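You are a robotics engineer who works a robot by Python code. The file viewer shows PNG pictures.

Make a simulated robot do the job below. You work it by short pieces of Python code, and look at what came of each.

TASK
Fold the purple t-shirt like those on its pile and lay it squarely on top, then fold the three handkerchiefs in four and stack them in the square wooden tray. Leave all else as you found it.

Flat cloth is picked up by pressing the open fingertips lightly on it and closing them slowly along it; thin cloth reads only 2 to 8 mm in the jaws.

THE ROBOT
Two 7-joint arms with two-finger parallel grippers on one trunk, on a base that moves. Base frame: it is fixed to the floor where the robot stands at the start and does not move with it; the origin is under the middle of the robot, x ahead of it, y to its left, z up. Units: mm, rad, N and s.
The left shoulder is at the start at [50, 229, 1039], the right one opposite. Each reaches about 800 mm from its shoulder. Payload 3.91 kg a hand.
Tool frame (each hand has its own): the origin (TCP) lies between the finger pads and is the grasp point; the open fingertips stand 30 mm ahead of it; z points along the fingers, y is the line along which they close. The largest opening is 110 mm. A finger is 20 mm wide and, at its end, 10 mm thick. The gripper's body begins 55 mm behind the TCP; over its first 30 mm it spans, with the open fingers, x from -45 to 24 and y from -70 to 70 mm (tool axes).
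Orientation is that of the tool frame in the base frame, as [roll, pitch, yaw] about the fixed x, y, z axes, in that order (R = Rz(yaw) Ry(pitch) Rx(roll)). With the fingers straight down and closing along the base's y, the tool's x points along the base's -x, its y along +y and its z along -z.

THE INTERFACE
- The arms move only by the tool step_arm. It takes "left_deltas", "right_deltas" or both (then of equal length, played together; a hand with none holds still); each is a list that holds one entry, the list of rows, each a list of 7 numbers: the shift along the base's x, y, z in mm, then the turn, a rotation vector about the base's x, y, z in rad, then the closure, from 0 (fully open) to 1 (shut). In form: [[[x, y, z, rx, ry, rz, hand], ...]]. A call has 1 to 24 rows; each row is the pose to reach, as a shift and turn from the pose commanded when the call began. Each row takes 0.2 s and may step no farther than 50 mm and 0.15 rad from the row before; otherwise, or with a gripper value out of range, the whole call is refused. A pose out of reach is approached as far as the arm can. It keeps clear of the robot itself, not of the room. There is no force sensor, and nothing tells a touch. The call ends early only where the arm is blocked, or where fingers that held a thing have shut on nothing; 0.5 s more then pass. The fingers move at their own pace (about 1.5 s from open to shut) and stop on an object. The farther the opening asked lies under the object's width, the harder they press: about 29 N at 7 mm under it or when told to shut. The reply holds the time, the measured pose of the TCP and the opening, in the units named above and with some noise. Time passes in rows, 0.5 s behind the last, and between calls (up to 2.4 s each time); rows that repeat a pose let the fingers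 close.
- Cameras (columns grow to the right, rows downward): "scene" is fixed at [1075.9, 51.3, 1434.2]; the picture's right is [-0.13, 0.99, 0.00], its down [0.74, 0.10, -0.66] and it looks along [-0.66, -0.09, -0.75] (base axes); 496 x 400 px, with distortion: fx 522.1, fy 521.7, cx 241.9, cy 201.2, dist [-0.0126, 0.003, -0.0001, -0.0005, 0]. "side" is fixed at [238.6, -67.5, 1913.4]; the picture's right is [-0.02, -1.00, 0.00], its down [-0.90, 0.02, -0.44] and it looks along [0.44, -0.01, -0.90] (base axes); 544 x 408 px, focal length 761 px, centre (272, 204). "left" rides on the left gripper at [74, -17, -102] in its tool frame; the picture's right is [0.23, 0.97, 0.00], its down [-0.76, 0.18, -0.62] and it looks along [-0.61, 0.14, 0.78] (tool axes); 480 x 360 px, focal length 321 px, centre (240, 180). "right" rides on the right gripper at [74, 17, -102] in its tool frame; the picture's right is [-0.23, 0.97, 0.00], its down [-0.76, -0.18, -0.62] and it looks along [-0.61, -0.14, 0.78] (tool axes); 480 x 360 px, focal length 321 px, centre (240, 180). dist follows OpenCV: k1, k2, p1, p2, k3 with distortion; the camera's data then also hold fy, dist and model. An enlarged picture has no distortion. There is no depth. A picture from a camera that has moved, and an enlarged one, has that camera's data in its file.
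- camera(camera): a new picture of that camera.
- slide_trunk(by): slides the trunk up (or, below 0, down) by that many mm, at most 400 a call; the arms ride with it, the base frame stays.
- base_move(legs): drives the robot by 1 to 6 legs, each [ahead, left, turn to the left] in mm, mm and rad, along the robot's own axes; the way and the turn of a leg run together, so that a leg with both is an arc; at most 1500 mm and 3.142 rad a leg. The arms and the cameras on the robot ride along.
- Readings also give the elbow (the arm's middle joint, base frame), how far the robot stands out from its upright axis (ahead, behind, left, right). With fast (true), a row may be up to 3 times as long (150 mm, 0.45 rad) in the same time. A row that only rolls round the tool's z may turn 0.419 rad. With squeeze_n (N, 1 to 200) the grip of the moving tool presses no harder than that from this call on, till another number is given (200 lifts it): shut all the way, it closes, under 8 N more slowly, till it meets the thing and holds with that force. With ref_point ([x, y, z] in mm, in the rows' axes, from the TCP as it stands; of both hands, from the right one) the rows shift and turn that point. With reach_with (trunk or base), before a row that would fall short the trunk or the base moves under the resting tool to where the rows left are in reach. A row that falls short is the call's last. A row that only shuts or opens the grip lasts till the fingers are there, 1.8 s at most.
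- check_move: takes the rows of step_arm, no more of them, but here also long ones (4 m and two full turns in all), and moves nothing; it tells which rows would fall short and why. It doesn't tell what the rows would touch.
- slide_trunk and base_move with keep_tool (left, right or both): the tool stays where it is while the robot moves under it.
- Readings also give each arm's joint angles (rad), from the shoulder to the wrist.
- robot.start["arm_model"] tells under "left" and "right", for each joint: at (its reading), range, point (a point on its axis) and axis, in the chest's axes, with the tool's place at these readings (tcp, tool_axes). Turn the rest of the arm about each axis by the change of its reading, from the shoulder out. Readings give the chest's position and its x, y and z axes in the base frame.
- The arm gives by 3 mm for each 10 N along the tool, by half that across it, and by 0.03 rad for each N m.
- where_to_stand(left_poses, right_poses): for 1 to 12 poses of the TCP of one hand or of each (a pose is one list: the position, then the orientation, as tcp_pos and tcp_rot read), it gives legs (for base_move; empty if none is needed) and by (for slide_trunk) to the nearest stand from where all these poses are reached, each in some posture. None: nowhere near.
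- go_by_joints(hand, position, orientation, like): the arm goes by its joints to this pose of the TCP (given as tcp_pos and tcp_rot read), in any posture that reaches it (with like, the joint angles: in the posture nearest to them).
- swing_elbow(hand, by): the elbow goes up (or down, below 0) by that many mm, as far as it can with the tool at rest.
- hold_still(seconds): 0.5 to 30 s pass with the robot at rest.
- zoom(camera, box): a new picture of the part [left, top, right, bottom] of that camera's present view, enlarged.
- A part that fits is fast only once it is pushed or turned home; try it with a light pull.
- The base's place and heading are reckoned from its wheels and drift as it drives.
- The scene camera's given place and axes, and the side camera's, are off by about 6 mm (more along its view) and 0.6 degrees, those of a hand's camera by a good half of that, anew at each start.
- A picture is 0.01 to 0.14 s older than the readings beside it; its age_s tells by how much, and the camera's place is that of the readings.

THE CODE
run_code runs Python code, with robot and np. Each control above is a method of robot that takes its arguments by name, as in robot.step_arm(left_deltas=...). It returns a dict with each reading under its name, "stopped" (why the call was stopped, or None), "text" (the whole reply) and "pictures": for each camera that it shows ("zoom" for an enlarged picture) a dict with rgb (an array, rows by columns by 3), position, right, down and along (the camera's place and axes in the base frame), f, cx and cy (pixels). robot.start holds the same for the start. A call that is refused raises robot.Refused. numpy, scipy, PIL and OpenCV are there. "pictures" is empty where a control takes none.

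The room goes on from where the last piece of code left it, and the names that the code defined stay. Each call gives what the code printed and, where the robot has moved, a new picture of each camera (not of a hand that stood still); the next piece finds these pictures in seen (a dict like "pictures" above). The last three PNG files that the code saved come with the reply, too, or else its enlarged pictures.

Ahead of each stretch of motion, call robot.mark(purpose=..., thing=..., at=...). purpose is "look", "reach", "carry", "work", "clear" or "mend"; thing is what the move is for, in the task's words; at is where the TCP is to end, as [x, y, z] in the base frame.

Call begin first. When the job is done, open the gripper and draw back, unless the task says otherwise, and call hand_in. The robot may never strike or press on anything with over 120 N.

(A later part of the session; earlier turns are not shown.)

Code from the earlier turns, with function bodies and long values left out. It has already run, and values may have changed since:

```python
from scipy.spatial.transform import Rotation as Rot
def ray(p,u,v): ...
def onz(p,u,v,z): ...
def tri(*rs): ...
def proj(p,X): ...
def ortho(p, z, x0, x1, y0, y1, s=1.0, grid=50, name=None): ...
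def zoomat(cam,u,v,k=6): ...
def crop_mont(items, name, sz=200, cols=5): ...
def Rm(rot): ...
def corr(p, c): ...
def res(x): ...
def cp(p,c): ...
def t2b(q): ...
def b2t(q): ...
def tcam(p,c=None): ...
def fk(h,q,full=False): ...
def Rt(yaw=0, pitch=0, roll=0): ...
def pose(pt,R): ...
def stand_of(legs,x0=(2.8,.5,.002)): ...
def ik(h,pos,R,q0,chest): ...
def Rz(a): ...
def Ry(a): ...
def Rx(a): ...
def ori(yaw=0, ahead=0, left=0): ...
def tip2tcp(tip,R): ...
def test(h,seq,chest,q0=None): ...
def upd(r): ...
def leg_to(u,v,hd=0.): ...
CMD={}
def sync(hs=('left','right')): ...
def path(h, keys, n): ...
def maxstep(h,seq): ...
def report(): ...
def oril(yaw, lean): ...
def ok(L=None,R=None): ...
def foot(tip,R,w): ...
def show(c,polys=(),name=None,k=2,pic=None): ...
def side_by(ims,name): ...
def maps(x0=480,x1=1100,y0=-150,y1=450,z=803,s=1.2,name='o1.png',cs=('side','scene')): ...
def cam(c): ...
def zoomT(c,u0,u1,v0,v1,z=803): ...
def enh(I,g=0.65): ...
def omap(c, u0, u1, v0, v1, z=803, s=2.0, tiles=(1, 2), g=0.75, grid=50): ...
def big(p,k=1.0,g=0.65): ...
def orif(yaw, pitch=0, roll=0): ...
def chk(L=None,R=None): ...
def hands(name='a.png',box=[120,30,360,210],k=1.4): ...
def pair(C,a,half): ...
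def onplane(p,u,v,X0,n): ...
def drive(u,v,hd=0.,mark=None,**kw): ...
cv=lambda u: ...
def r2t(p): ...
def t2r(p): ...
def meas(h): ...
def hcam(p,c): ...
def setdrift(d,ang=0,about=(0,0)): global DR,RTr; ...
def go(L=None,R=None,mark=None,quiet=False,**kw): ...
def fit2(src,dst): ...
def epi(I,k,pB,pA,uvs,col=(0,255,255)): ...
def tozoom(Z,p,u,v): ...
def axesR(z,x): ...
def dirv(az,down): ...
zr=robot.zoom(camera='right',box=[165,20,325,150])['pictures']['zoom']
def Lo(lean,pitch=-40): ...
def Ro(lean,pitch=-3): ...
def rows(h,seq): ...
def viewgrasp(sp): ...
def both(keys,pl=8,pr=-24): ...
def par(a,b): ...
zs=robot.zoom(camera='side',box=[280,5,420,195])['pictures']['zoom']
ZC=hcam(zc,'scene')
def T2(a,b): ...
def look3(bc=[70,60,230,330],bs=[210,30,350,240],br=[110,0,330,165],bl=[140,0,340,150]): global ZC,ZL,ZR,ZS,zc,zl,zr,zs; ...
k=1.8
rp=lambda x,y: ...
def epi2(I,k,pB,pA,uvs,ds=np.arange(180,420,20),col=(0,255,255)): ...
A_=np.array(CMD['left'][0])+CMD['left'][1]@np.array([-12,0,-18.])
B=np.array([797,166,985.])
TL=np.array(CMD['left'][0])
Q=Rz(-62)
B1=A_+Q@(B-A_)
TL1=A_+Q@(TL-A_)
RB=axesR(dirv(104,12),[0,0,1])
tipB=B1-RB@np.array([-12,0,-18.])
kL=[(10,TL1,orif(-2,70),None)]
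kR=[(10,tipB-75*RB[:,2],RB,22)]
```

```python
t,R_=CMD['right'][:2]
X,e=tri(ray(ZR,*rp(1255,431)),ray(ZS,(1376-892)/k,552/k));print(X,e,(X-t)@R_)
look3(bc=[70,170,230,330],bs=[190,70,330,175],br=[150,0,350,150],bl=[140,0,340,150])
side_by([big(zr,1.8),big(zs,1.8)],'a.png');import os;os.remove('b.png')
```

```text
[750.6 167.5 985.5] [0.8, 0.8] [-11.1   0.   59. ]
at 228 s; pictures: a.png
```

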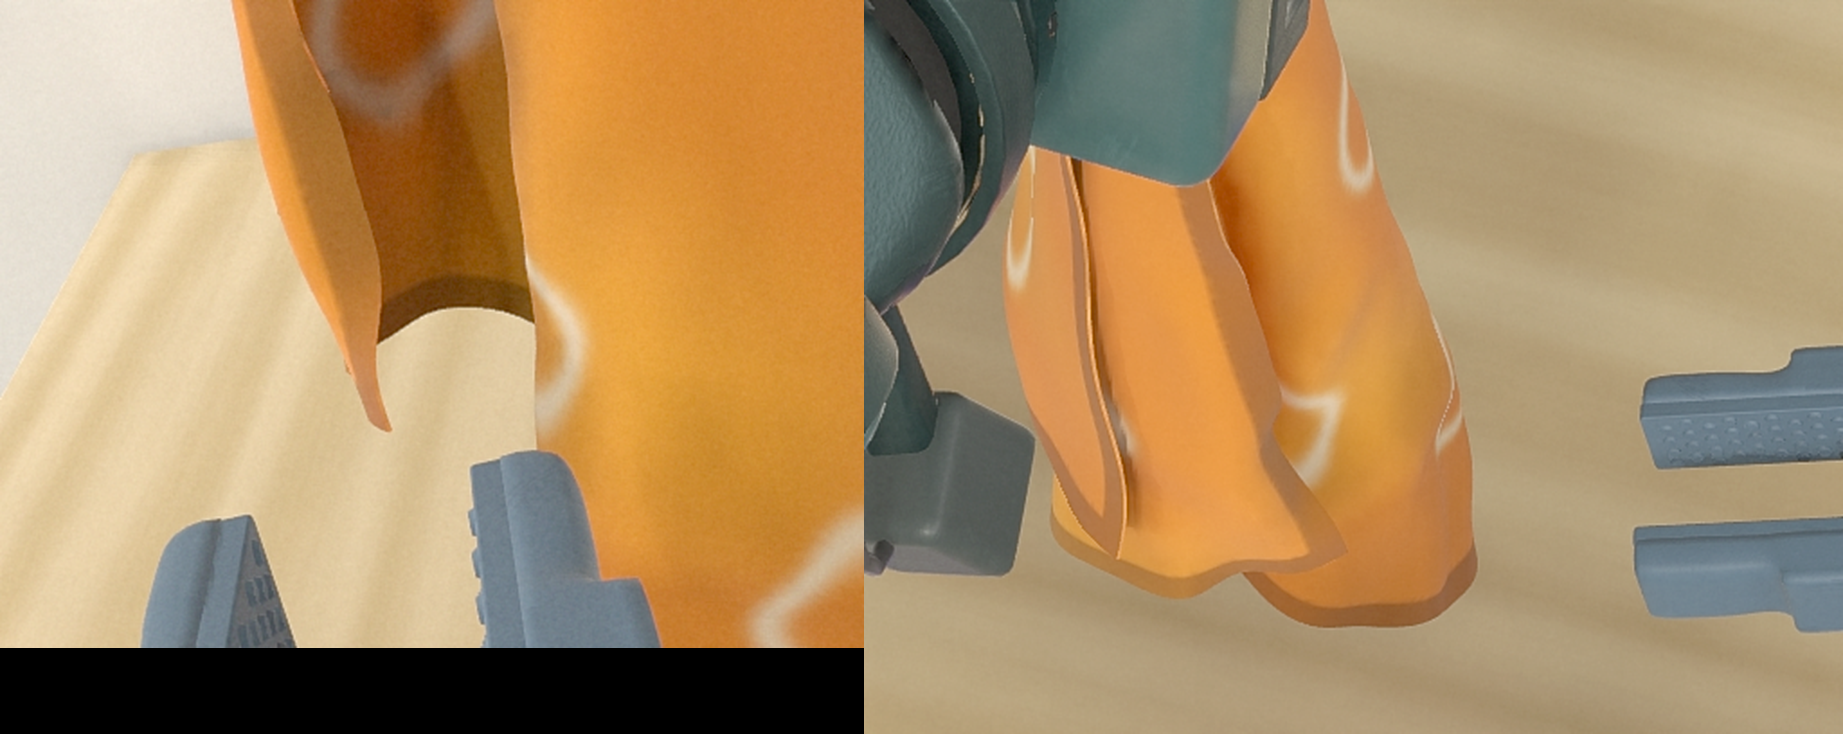

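```python
tipB=t+R_@np.array([0.5,-2,77.])
kR=[(5,tipB,None,18),(8,None,None,0),(9,None,None,0)]
if ok(None,kR): go(None,kR,mark=('reach','orange handkerchief: second corner','right'))
zs=robot.zoom(camera='side',box=[190,70,330,175])['pictures']['zoom'];zr=robot.zoom(camera='right',box=[150,30,350,180])['pictures']['zoom']
side_by([big(zr,1.8),big(zs,1.8)],'a.png')
```

```text
left tip [ 786.2  204.  1235.3] err [-0.2  0.6  0.3] rot err 0.2 w 1.8 q [2.585, 1.436, -1.902, 2.302, 1.197, -1.166, 0.922]
right tip [744.3 186.9 993.7] err [0.5 0.4 0.6] rot err 0.2 w 1.8 q [1.131, -0.098, -1.246, 1.152, -1.023, 0.738, -1.131]
elbows [ 407.   421.4 1184.1] [ 659.7 -288.1 1012. ]
at 236 s; pictures: scene, right, side, a.png
```

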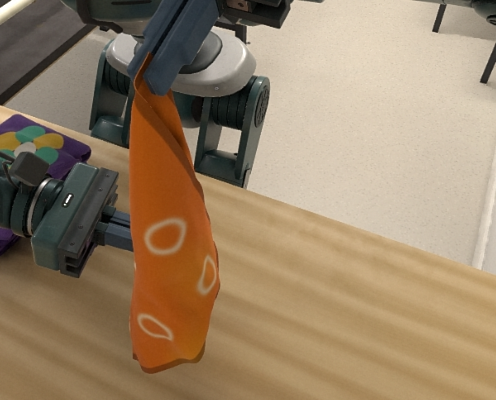

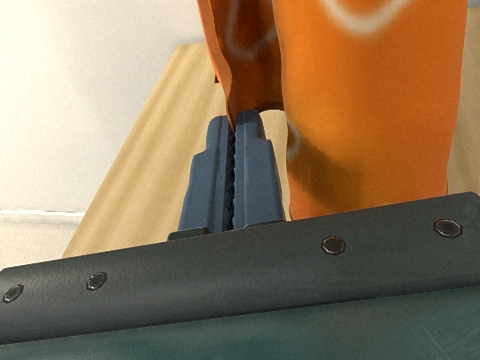

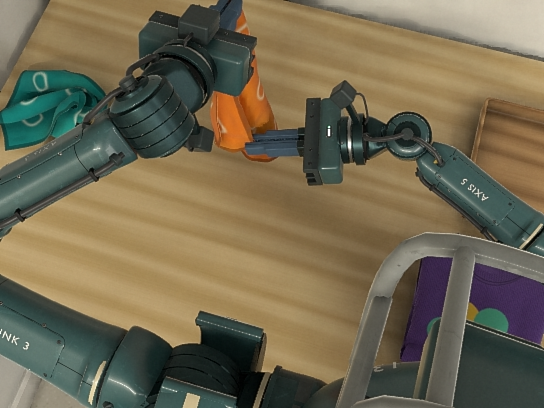

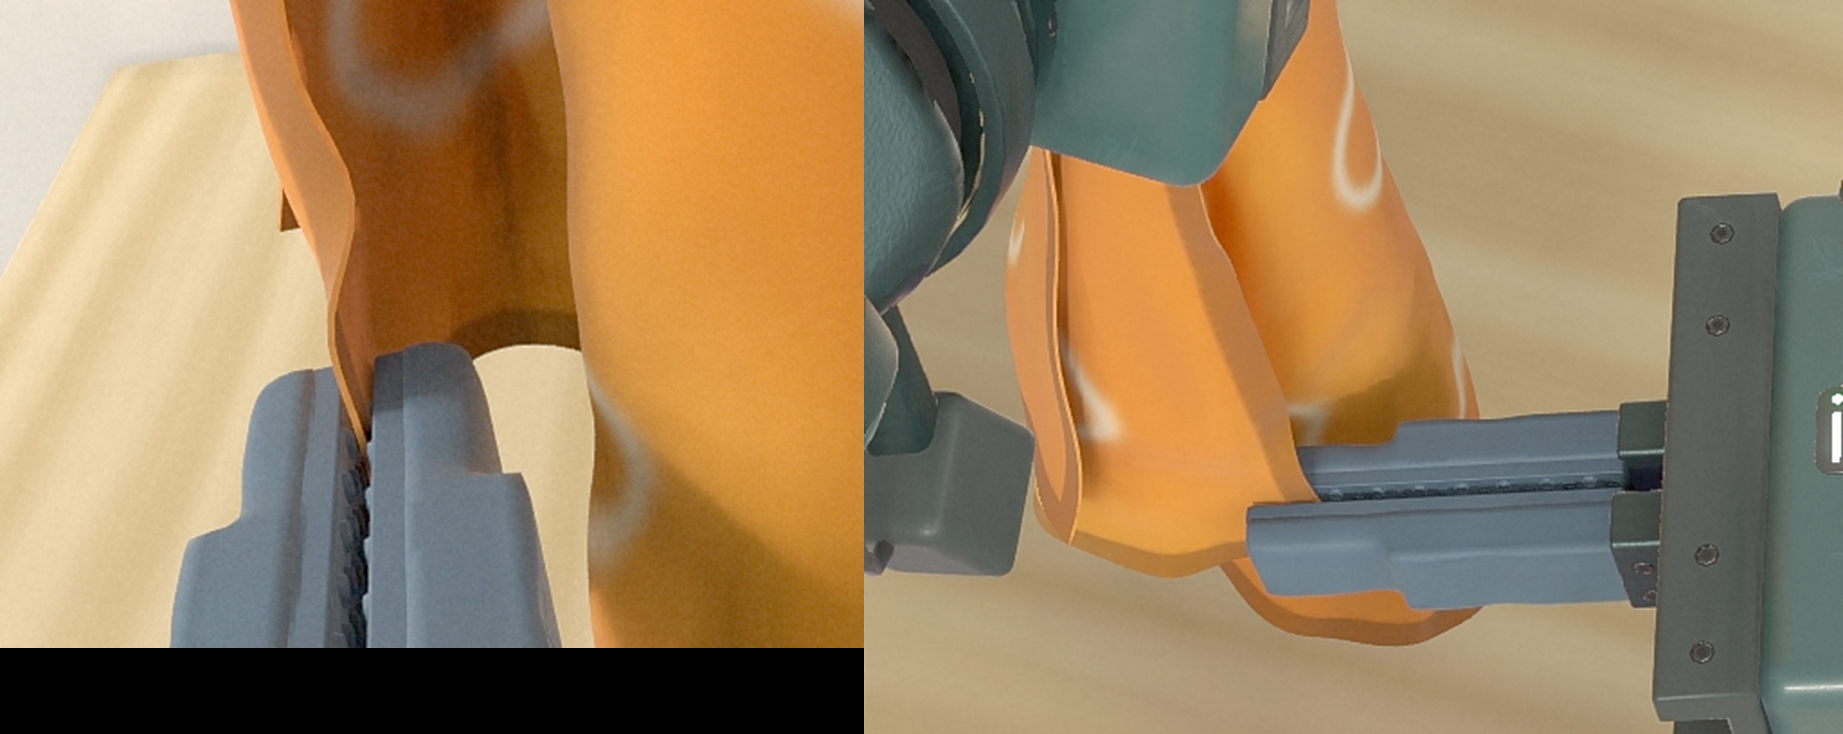

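```python
def slerp(Ra,Rb,a): return Rot.from_rotvec(a*Rot.from_matrix(Rb@Ra.T).as_rotvec()).as_matrix()@Ra
def spread(TLe,TRe,RLe,RRe,n=16,slack=8,m=4):
    L0,RL0=CMD['left'][:2];R0,RR0=CMD['right'][:2];TLe=np.array(TLe,float);TRe=np.array(TRe,float)
    d0=L0-R0;d1=TLe-TRe;l0,l1=np.linalg.norm(d0),np.linalg.norm(d1);kL=[];kR=[]
    for i in range(1,m+1):
        a=i/m;M=(1-a)*(L0+R0)/2+a*(TLe+TRe)/2;d=(1-a)*d0/l0+a*d1/l1;d/=np.linalg.norm(d);l=(1-a)*l0+a*l1-slack*np.sin(np.pi*a)
        kL.append((round(n*a),M+d*l/2,slerp(RL0,RLe,a),None));kR.append((round(n*a),M-d*l/2,slerp(RR0,RRe,a),None))
    return kL,kR
kL,kR=spread((705,186,1110),(705,-56,1110),Lo(0,-4),Ro(0,-4),n=16,slack=14)
if ok(kL,kR): go(kL,kR,mark=('work','orange handkerchief: spread it','right'))
```

```text
left tip [ 704.4  186.5 1110.5] err [-0.6  0.5  0.5] rot err 0.4 w 1.8 q [2.445, 1.087, -1.998, 1.878, 2.094, -1.758, 2.33]
right tip [ 705.5  -55.8 1110.7] err [0.5 0.2 0.7] rot err 0.2 w 1.8 q [2.108, 0.148, -1.574, 1.541, -1.03, 1.588, -0.145]
elbows [ 478.7  384.2 1253. ] [ 646.2 -364.4 1294. ]
at 240 s; pictures: scene, right, left, side
```

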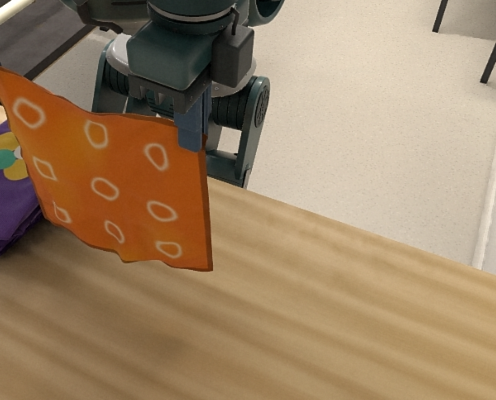

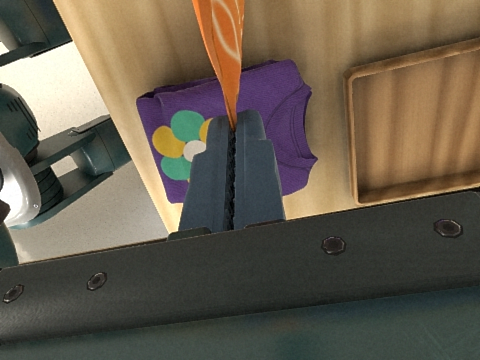

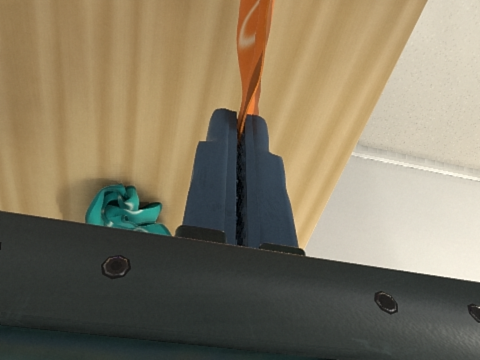

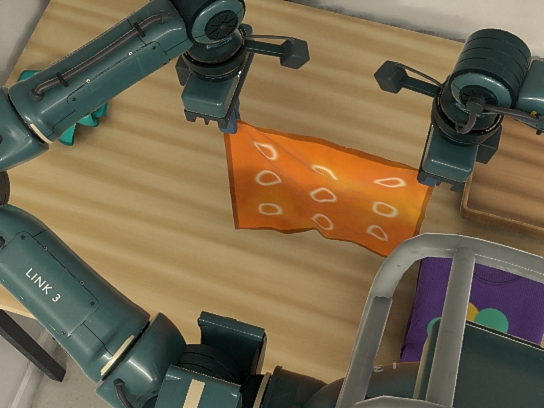

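```python
look3(bc=[0,0,260,260],bs=[200,70,440,280],br=[0,0,480,360],bl=[0,0,480,360])
```

```text
at 241 s; pictures: a.png, b.png
```

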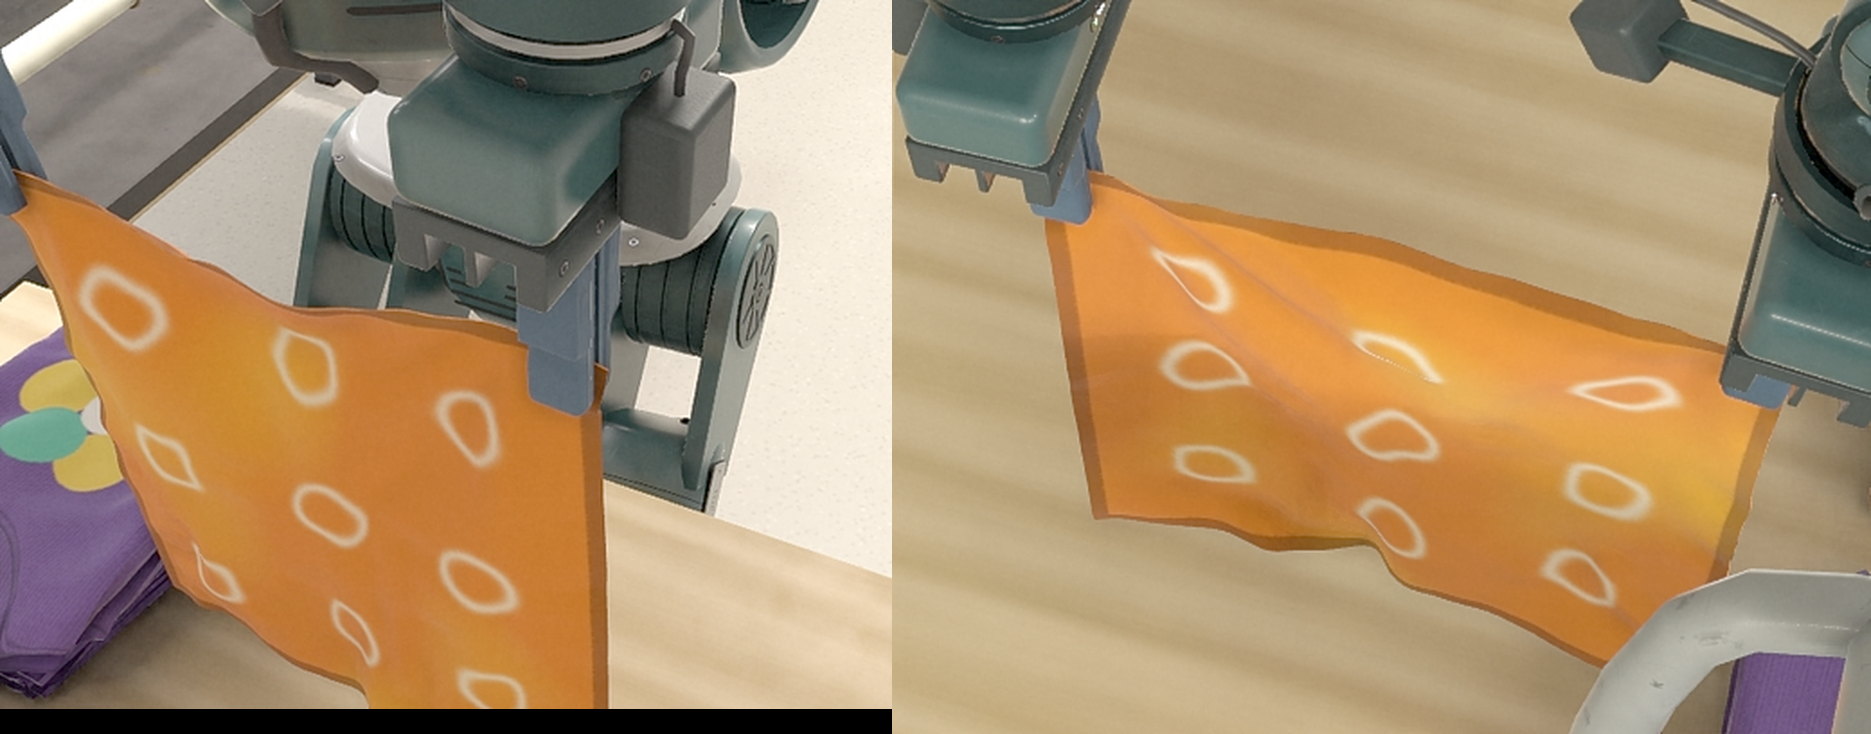

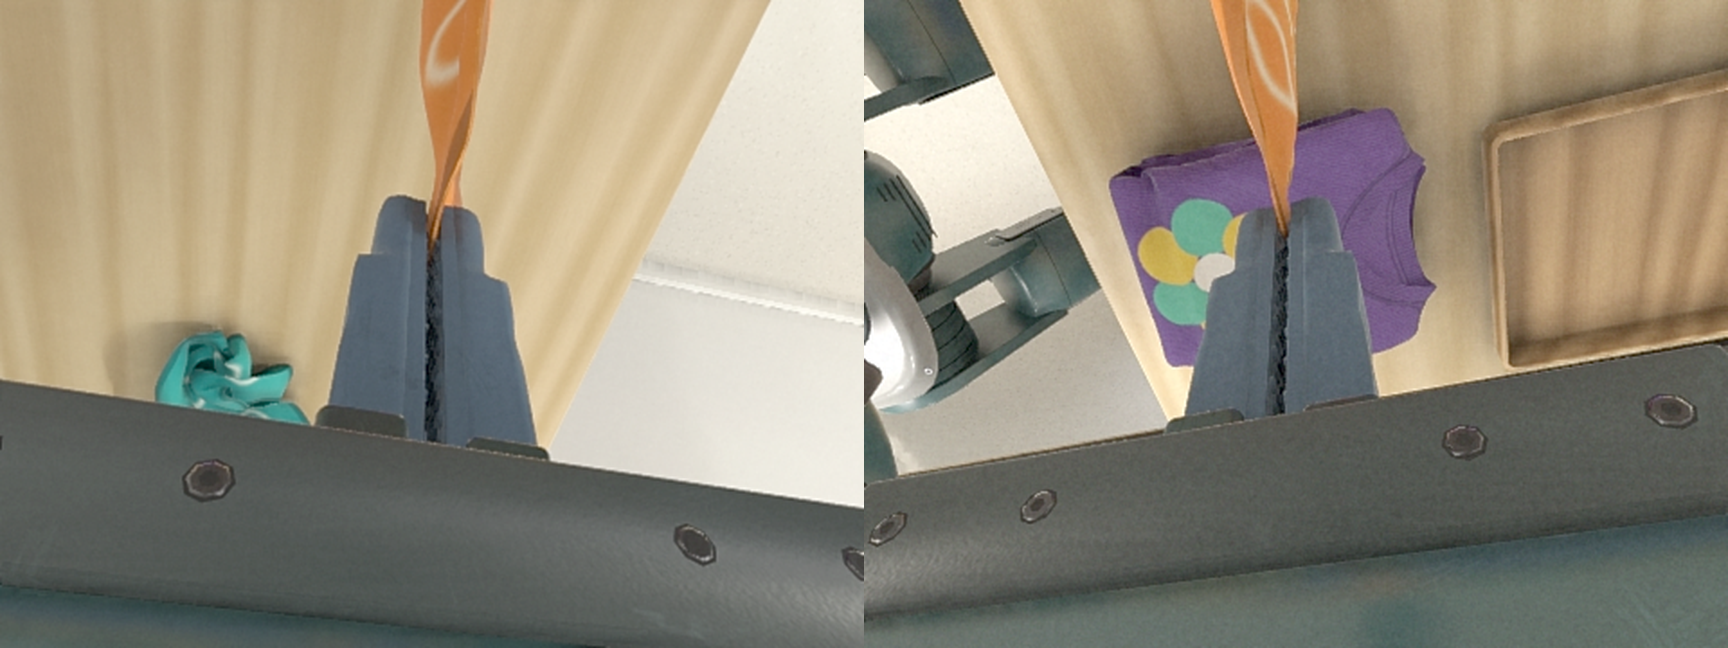

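```python
def onplane(p,uv,t,n):
    o,d=ray(p,*uv);return o+d*((t-o)@n)/(d@n)
t,R_=CMD['left'][:2]
print('L corner in tool',(onplane(ZC,(607/k,372/k),t,R_[:,1])-t)@R_)
S=hcam(seen['scene'],'scene');print('bottom left',tri(ray(S,212,270),ray(ZS,(1094-892)/k,518/k)))
vL,vR=212,-34
prof=[(3,715,1075,-3),(5,742,1044,-8),(8,805,1016,-14),(11,872,974,-18),(14,930,932,-18)]
kL=[(n,(u,vL-(8 if n==3 else 0),z),Lo(le,-4),None) for n,u,z,le in prof];kR=[(n,(u,vR-(8 if n==3 else 0),z),Ro(le,-4),None) for n,u,z,le in prof]
if ok(kL,kR): go(kL,kR,mark=('work','orange handkerchief: first fold','right'))
```

```text
L corner in tool [-16.2   0.  -12.4]
bottom left (array([687.7, 185.3, 873.1]), [2.8, 2.8])
NOT OK {'left': (np.float64(27.8), 0.044), 'right': (np.float64(27.8), 0.044)} left hand would fall short: row 13, 14 (row 13: the arm is stretched; short by 6.0 mm and 0.0 rad; no clear posture reaches the last pose from here; it does with the base 100.0 mm ahead and 0.0 to the left; it does with the tool turned by [-0.157, -0.506, 0.035] rad about the base axes; with reach_with the robot looks for a place from which the rows are in reach)
right hand would fall short: row 11, 12, 13, 14 (row 11: joint 2 at its end (1 is at the shoulder); short by 27.0 mm and 0.017 rad; no clear posture reaches the last pose from here; it does with the base 200.0 mm ahead and 0.0 to the left; with reach_with the robot looks for a place from which the rows are in reach)
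at 242 s; pictures: scene, side
```

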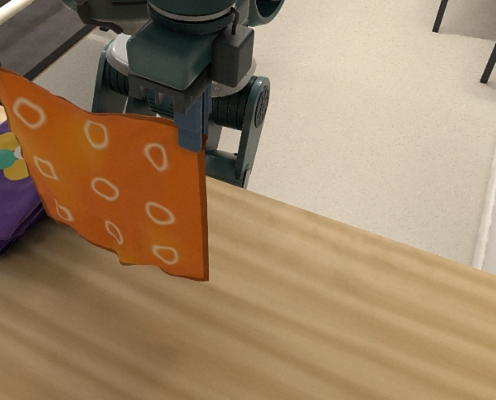

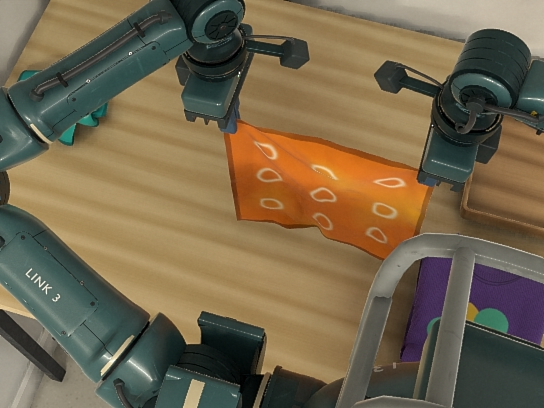

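```python
for le1,du in((-6,-20),(0,-20),(0,-10),(6,-10)):
    prof=[(3,712,1075,0),(5,742+du/2,1044,0),(8,805+du,1016,0),(11,872+du,974,le1/2),(14,930+du,932,le1)]
    kL=[(n,(u,vL-(8 if n==3 else 0),z),Lo(le,-4),None) for n,u,z,le in prof];kR=[(n,(u,vR-(8 if n==3 else 0),z),Ro(le,-4),None) for n,u,z,le in prof]
    if ok(kL,kR): print(le1,du);go(kL,kR,mark=('work','orange handkerchief: first fold','right'));break
```

```text
NOT OK {'left': (np.float64(27.9), 0.017), 'right': (np.float64(27.9), 0.017)} right hand would fall short: row 14 (row 14: joint 2 at its end (1 is at the shoulder); short by 18.0 mm and 0.017 rad; no clear posture reaches the last pose from here; it does with the base 100.0 mm ahead and 0.0 to the left; it does with the tool turned by [0.227, -0.471, -0.07] rad about the base axes; with reach_with the robot looks for a place from which the rows are in reach)
0 -20
left tip [909.3 211.7 932.5] err [-0.7 -0.3  0.5] rot err 0.2 w 1.8 q [1.857, 0.654, -2.096, 1.056, 2.011, -1.37, 1.852]
right tip [910.5 -33.3 932.5] err [0.5 0.7 0.5] rot err 0.1 w 1.8 q [1.651, -0.305, -1.801, 0.387, -1.255, 1.504, -0.878]
elbows [ 620.2  295.7 1198. ] [ 668.2 -225.3 1154.1]
at 246 s; pictures: scene, right, left, side
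```

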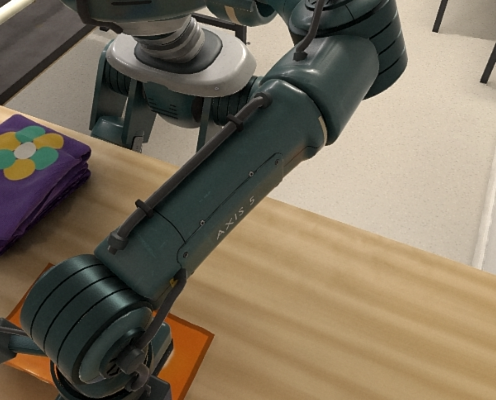

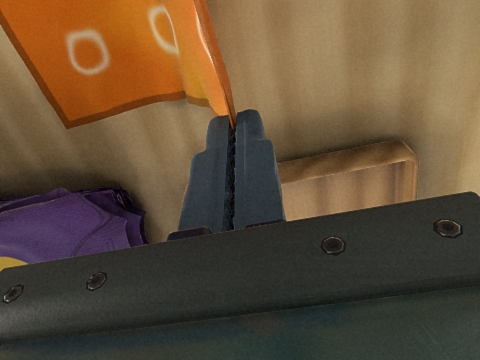

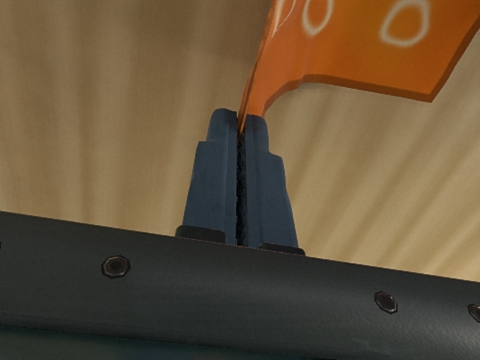

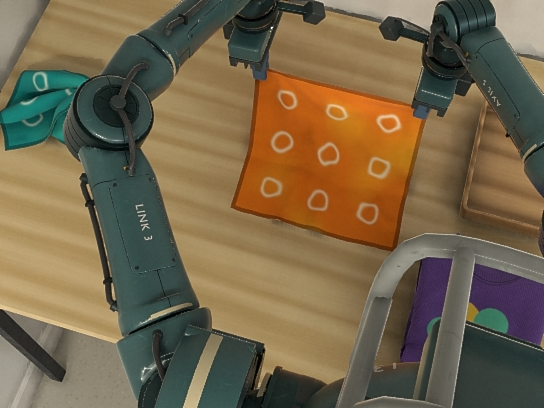

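```python
zl=robot.zoom(camera='left',box=[220,0,480,195])['pictures']['zoom'];zr=robot.zoom(camera='right',box=[0,0,260,195])['pictures']['zoom'];zs=robot.zoom(camera='side',box=[215,55,445,265])['pictures']['zoom']
ZL,ZR,ZS=hcam(zl,'left'),hcam(zr,'right'),hcam(zs,'side')
side_by([big(zl,1.8),big(zr,1.8)],'a.png');big(zs,2.2).save('b.png')
print(onz(hcam(seen['left'],'left'),432,102,801),onz(hcam(seen['right'],'right'),67,128,801),onz(hcam(seen['side'],'side'),231.5,207,801),onz(hcam(seen['side'],'side'),396,252,801),onz(hcam(seen['scene'],'scene'),214,335,801),onz(hcam(seen['scene'],'scene'),50,263,801))
```

```text
[735.4 210.9 801. ] [740.2 -56.7 801. ] [735.4 210.8 801. ] [734.8 -58.2 801. ] [734.8 212.  801. ] [733.  -56.2 801. ]
at 246 s; pictures: a.png, b.png
```

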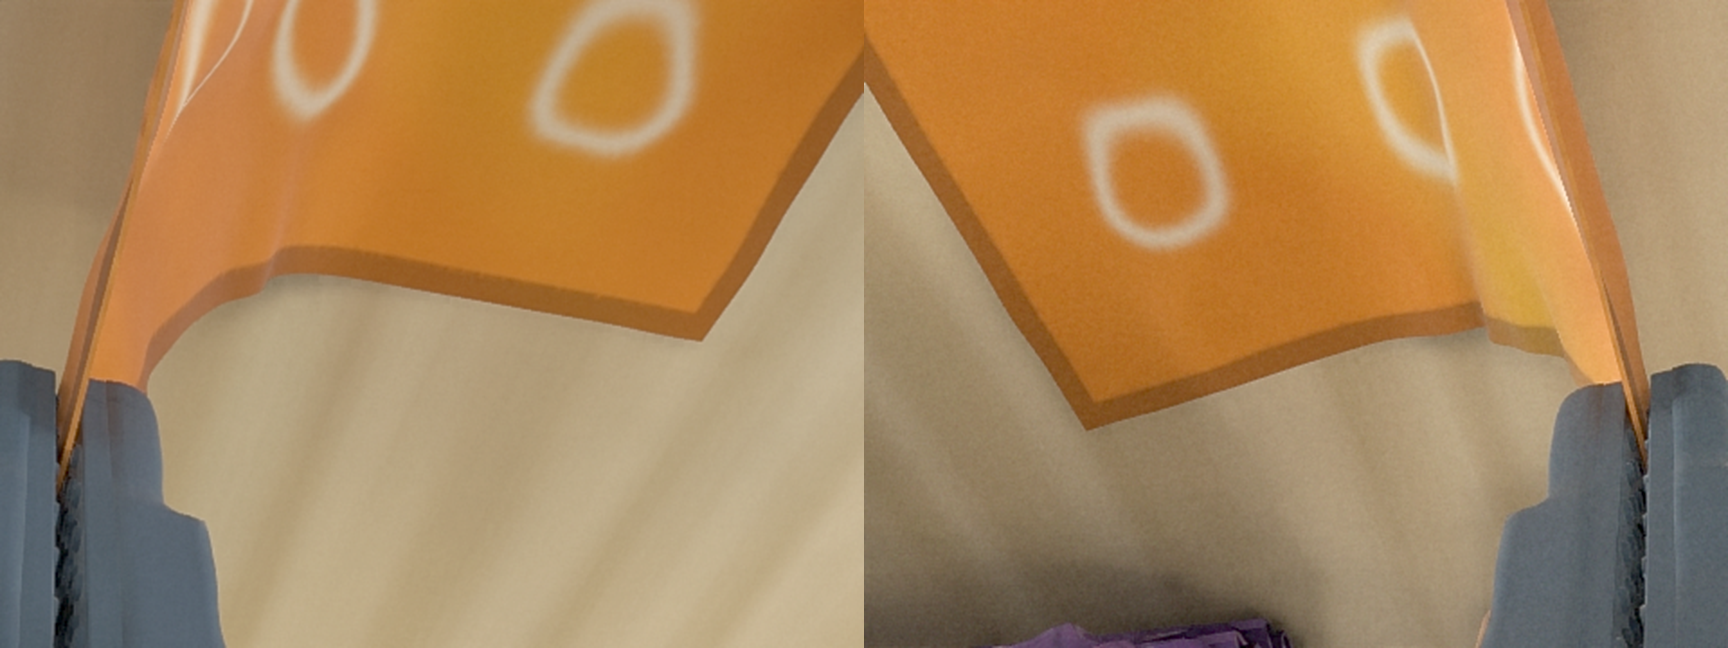

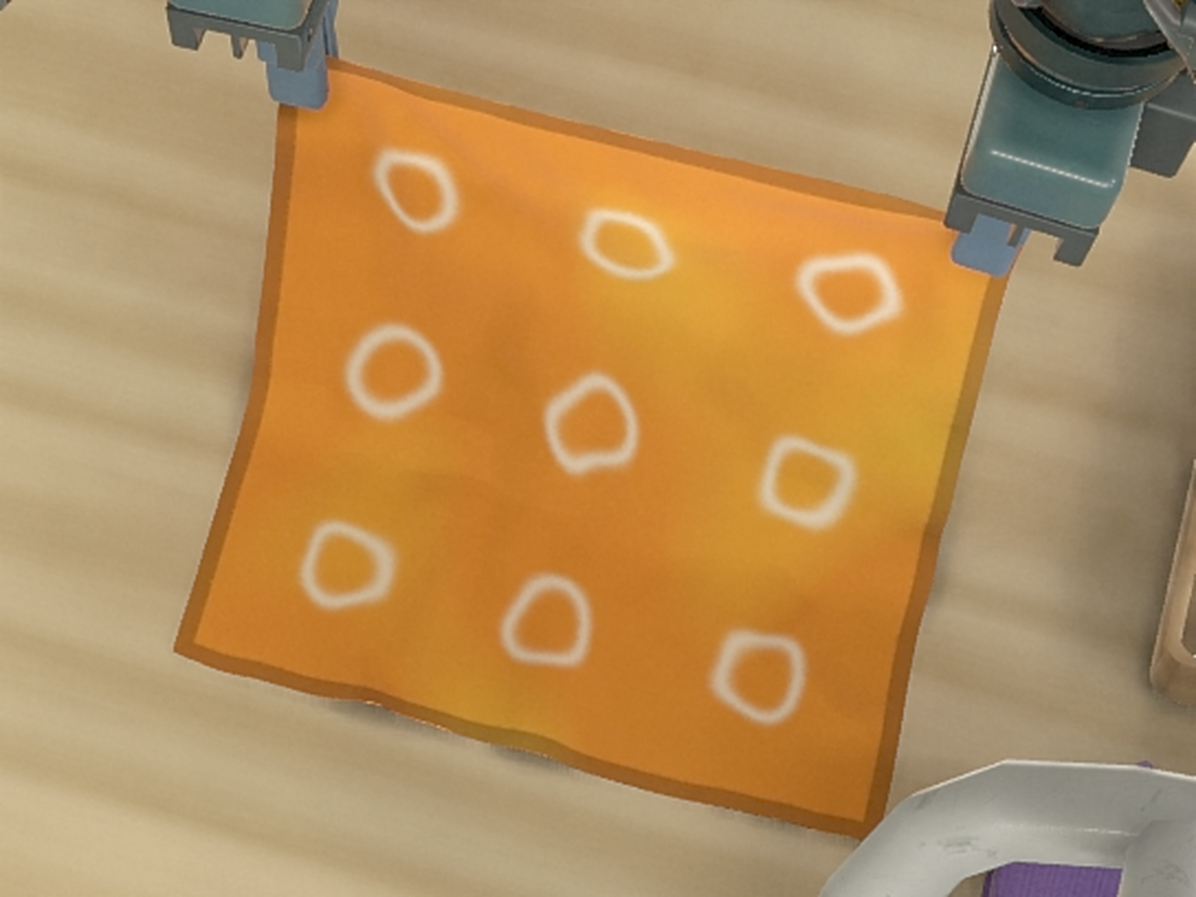

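```python
prof=[(3,903,898,2,207,-38),(6,868,900,11,201,-43),(9,822,882,22,198,-46),(12,782,848,30,198,-46),(14,764,824,32,198,-46)]
kL=[(n,(u-(5 if n>8 else 0),a,z+2),Lo(le,-4),None) for n,u,z,le,a,b in prof];kR=[(n,(u,b,z),Ro(le,-4),None) for n,u,z,le,a,b in prof]
if ok(kL,kR): go(kL,kR,mark=('work','orange handkerchief: first fold','right'))
def look2(bl=[120,0,400,210],br=[80,0,360,210],bs=[215,115,445,285]):
    global zl,zr,zs,ZL,ZR,ZS
    zl=robot.zoom(camera='left',box=bl)['pictures']['zoom'];zr=robot.zoom(camera='right',box=br)['pictures']['zoom'];zs=robot.zoom(camera='side',box=bs)['pictures']['zoom']
    ZL,ZR,ZS=hcam(zl,'left'),hcam(zr,'right'),hcam(zs,'side')
    side_by([big(zl,1.8),big(zr,1.8)],'a.png');big(zs,2.2).save('b.png')
look2()
```

```text
left tip [758.5 198.4 826.8] err [-0.5  0.4  0.8] rot err 0.2 w 1.8 q [1.609, 1.358, -2.08, 2.206, 0.764, -0.829, 2.723]
right tip [764.4 -45.6 824.1] err [0.4 0.4 0.1] rot err 0.3 w 1.8 q [1.791, -0.068, -2.182, 1.815, -2.126, 1.072, 0.567]
elbows [ 453.3  416.8 1128.9] [ 682.4 -299.5 1190.9]
at 249 s; pictures: scene, right, left, side, a.png, b.png
```

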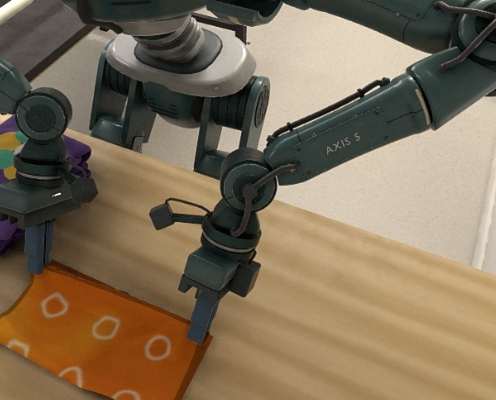

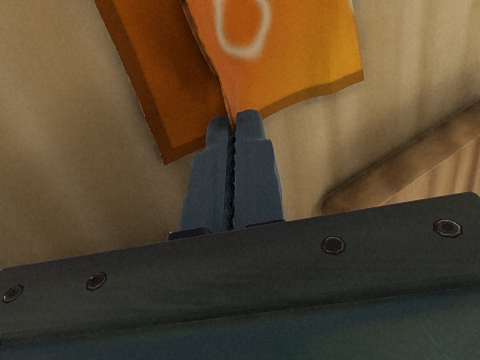

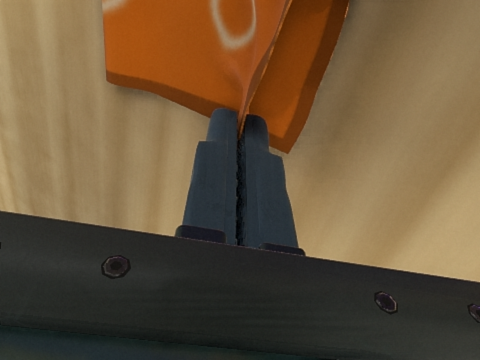

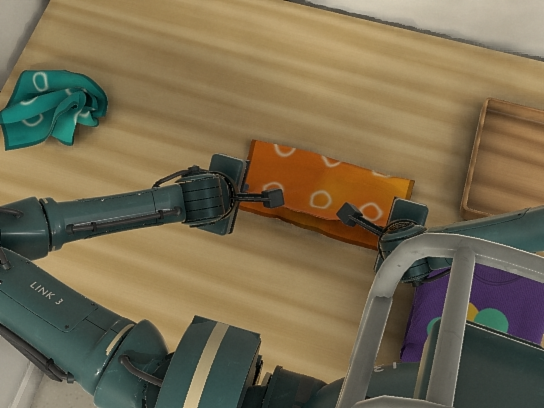

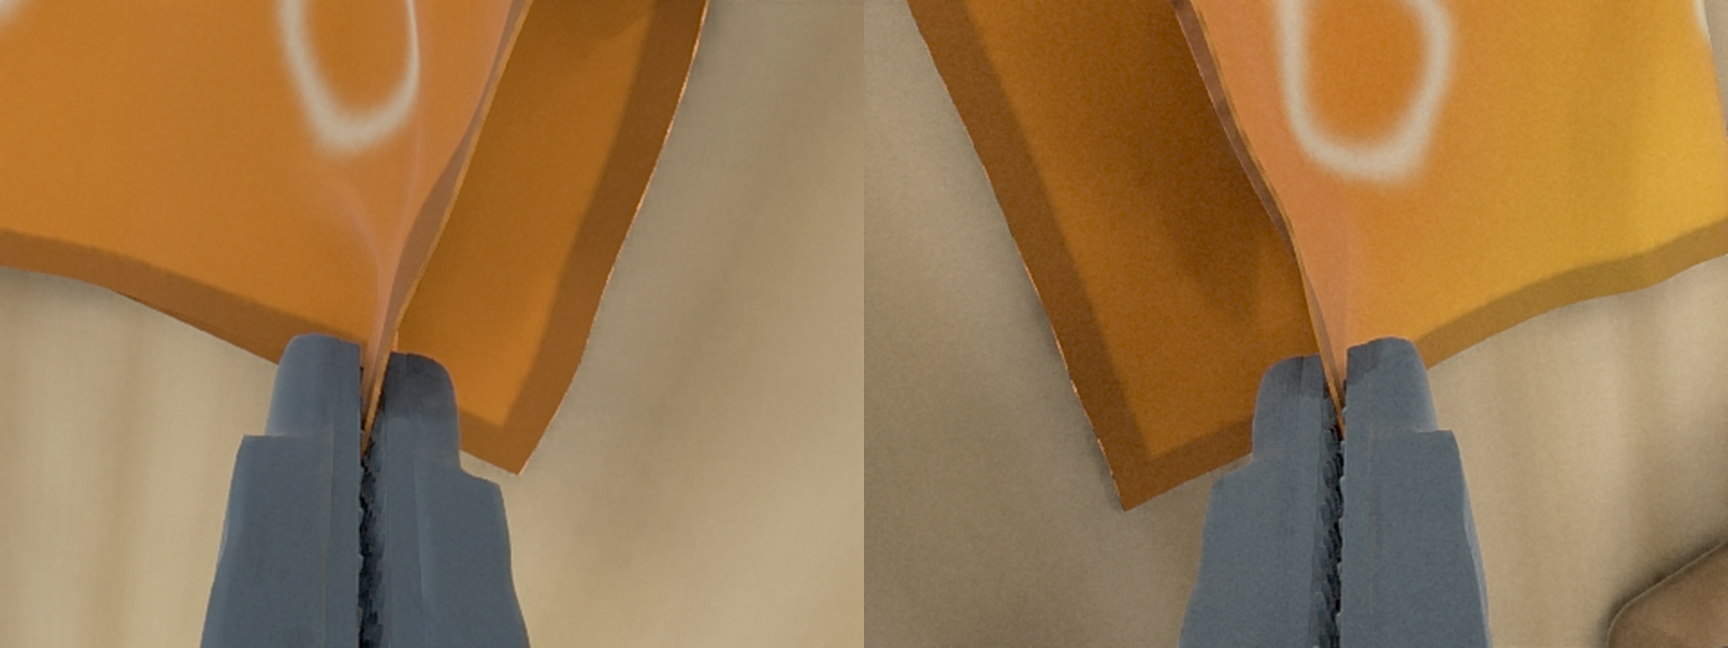

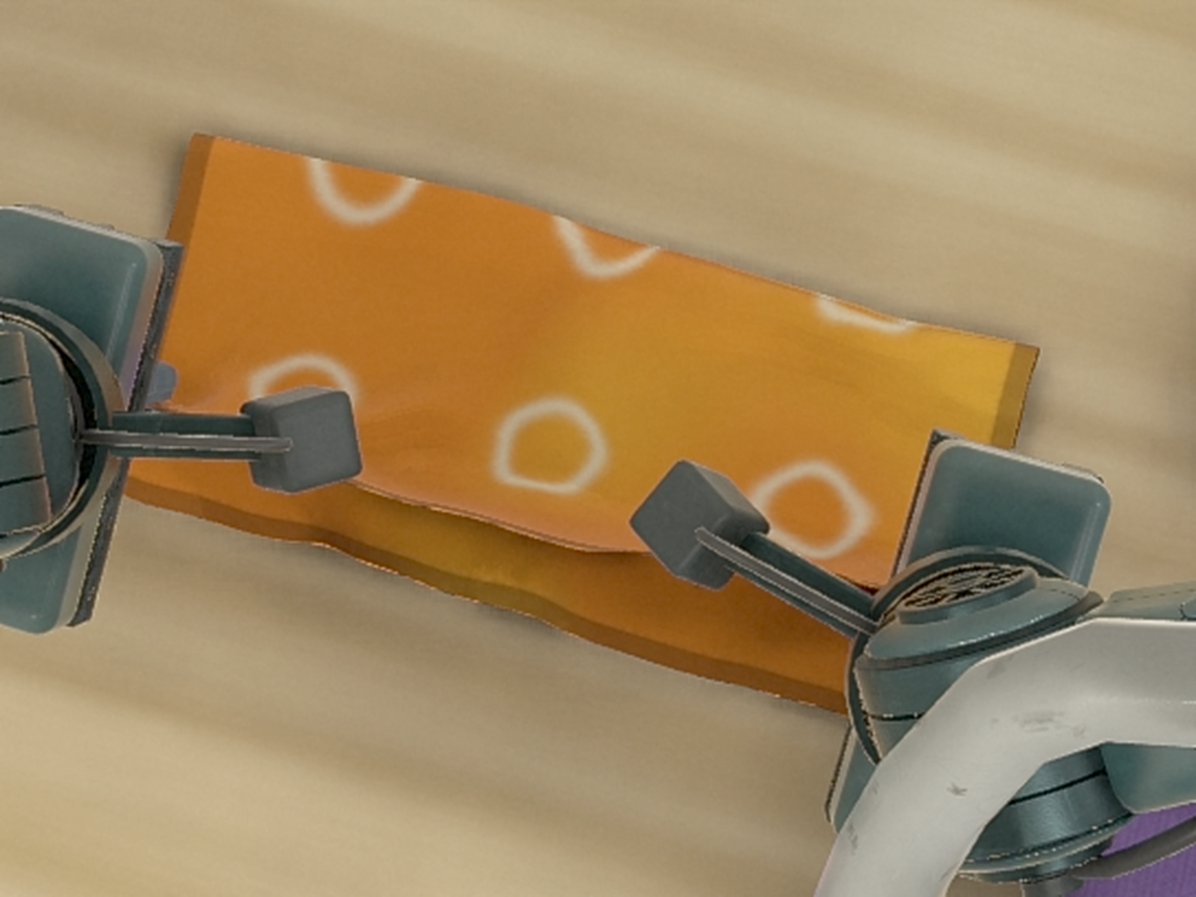

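```python
cl=onz(ZL,521/k,474/k,801.5);cr=onz(ZR,(1124-864)/k,511/k,800);print(cl,cr)
SL=hcam(seen['left'],'left');SR=hcam(seen['right'],'right')
print('crease',onz(SL,105,80,806),onz(SR,364,80,805),onz(ZS,194/2.2,134/2.2,807),onz(ZS,1040/2.2,349/2.2,807),onz(ZS,620/2.2,234/2.2,807))
print('lower hem',onz(ZS,130/2.2,498/2.2,801),onz(ZS,845/2.2,715/2.2,801))
```

```text
[738.5 210.1 801.5] [731.1 -57.7 800. ]
crease [867.3 217.  806. ] [869.8 -61.9 805. ] [860.9 214.5 807. ] [862.4 -60.4 807. ] [864.5  75.1 807. ]
lower hem [735.2 196.5 801. ] [727.9 -30.1 801. ]
at 249 s; pictures: none, as the robot has not moved
```

```python
kL=[(3,(754,197,814),Lo(34,-4),None)];kR=[(3,(753,-46,811),Ro(34,-4),None)]
if ok(kL,kR): go(kL,kR,mark=('work','orange handkerchief: first fold','right'),quiet=True)
kL=[(2,None,None,16),(5,(728,198,822),None,18),(8,(712,200,870),None,30)];kR=[(2,None,None,16),(5,(724,-44,820),None,18),(8,(712,-40,872),None,30)]
if ok(kL,kR): go(kL,kR,mark=('clear','orange handkerchief','right'))
look2(bl=[0,0,480,360],br=[0,0,480,360])
omap('scene',700,900,-90,250,z=803,s=3,tiles=(1,1)).save('c.png')
```

```text
left tip [711.1 200.8 870.5] err [-0.9  0.8  0.5] rot err 0.1 w 30.4 q [1.627, 1.573, -1.993, 2.429, 0.791, -0.937, 2.644]
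right tip [711.6 -39.8 872.4] err [-0.4  0.2  0.4] rot err 0.3 w 30.4 q [1.89, -0.093, -2.068, 2.002, -2.075, 1.23, 0.686]
elbows [ 387.5  426.4 1128. ] [ 674.1 -290.7 1222. ]
at 253 s; pictures: scene, right, left, side, a.png, b.png, c.png
```

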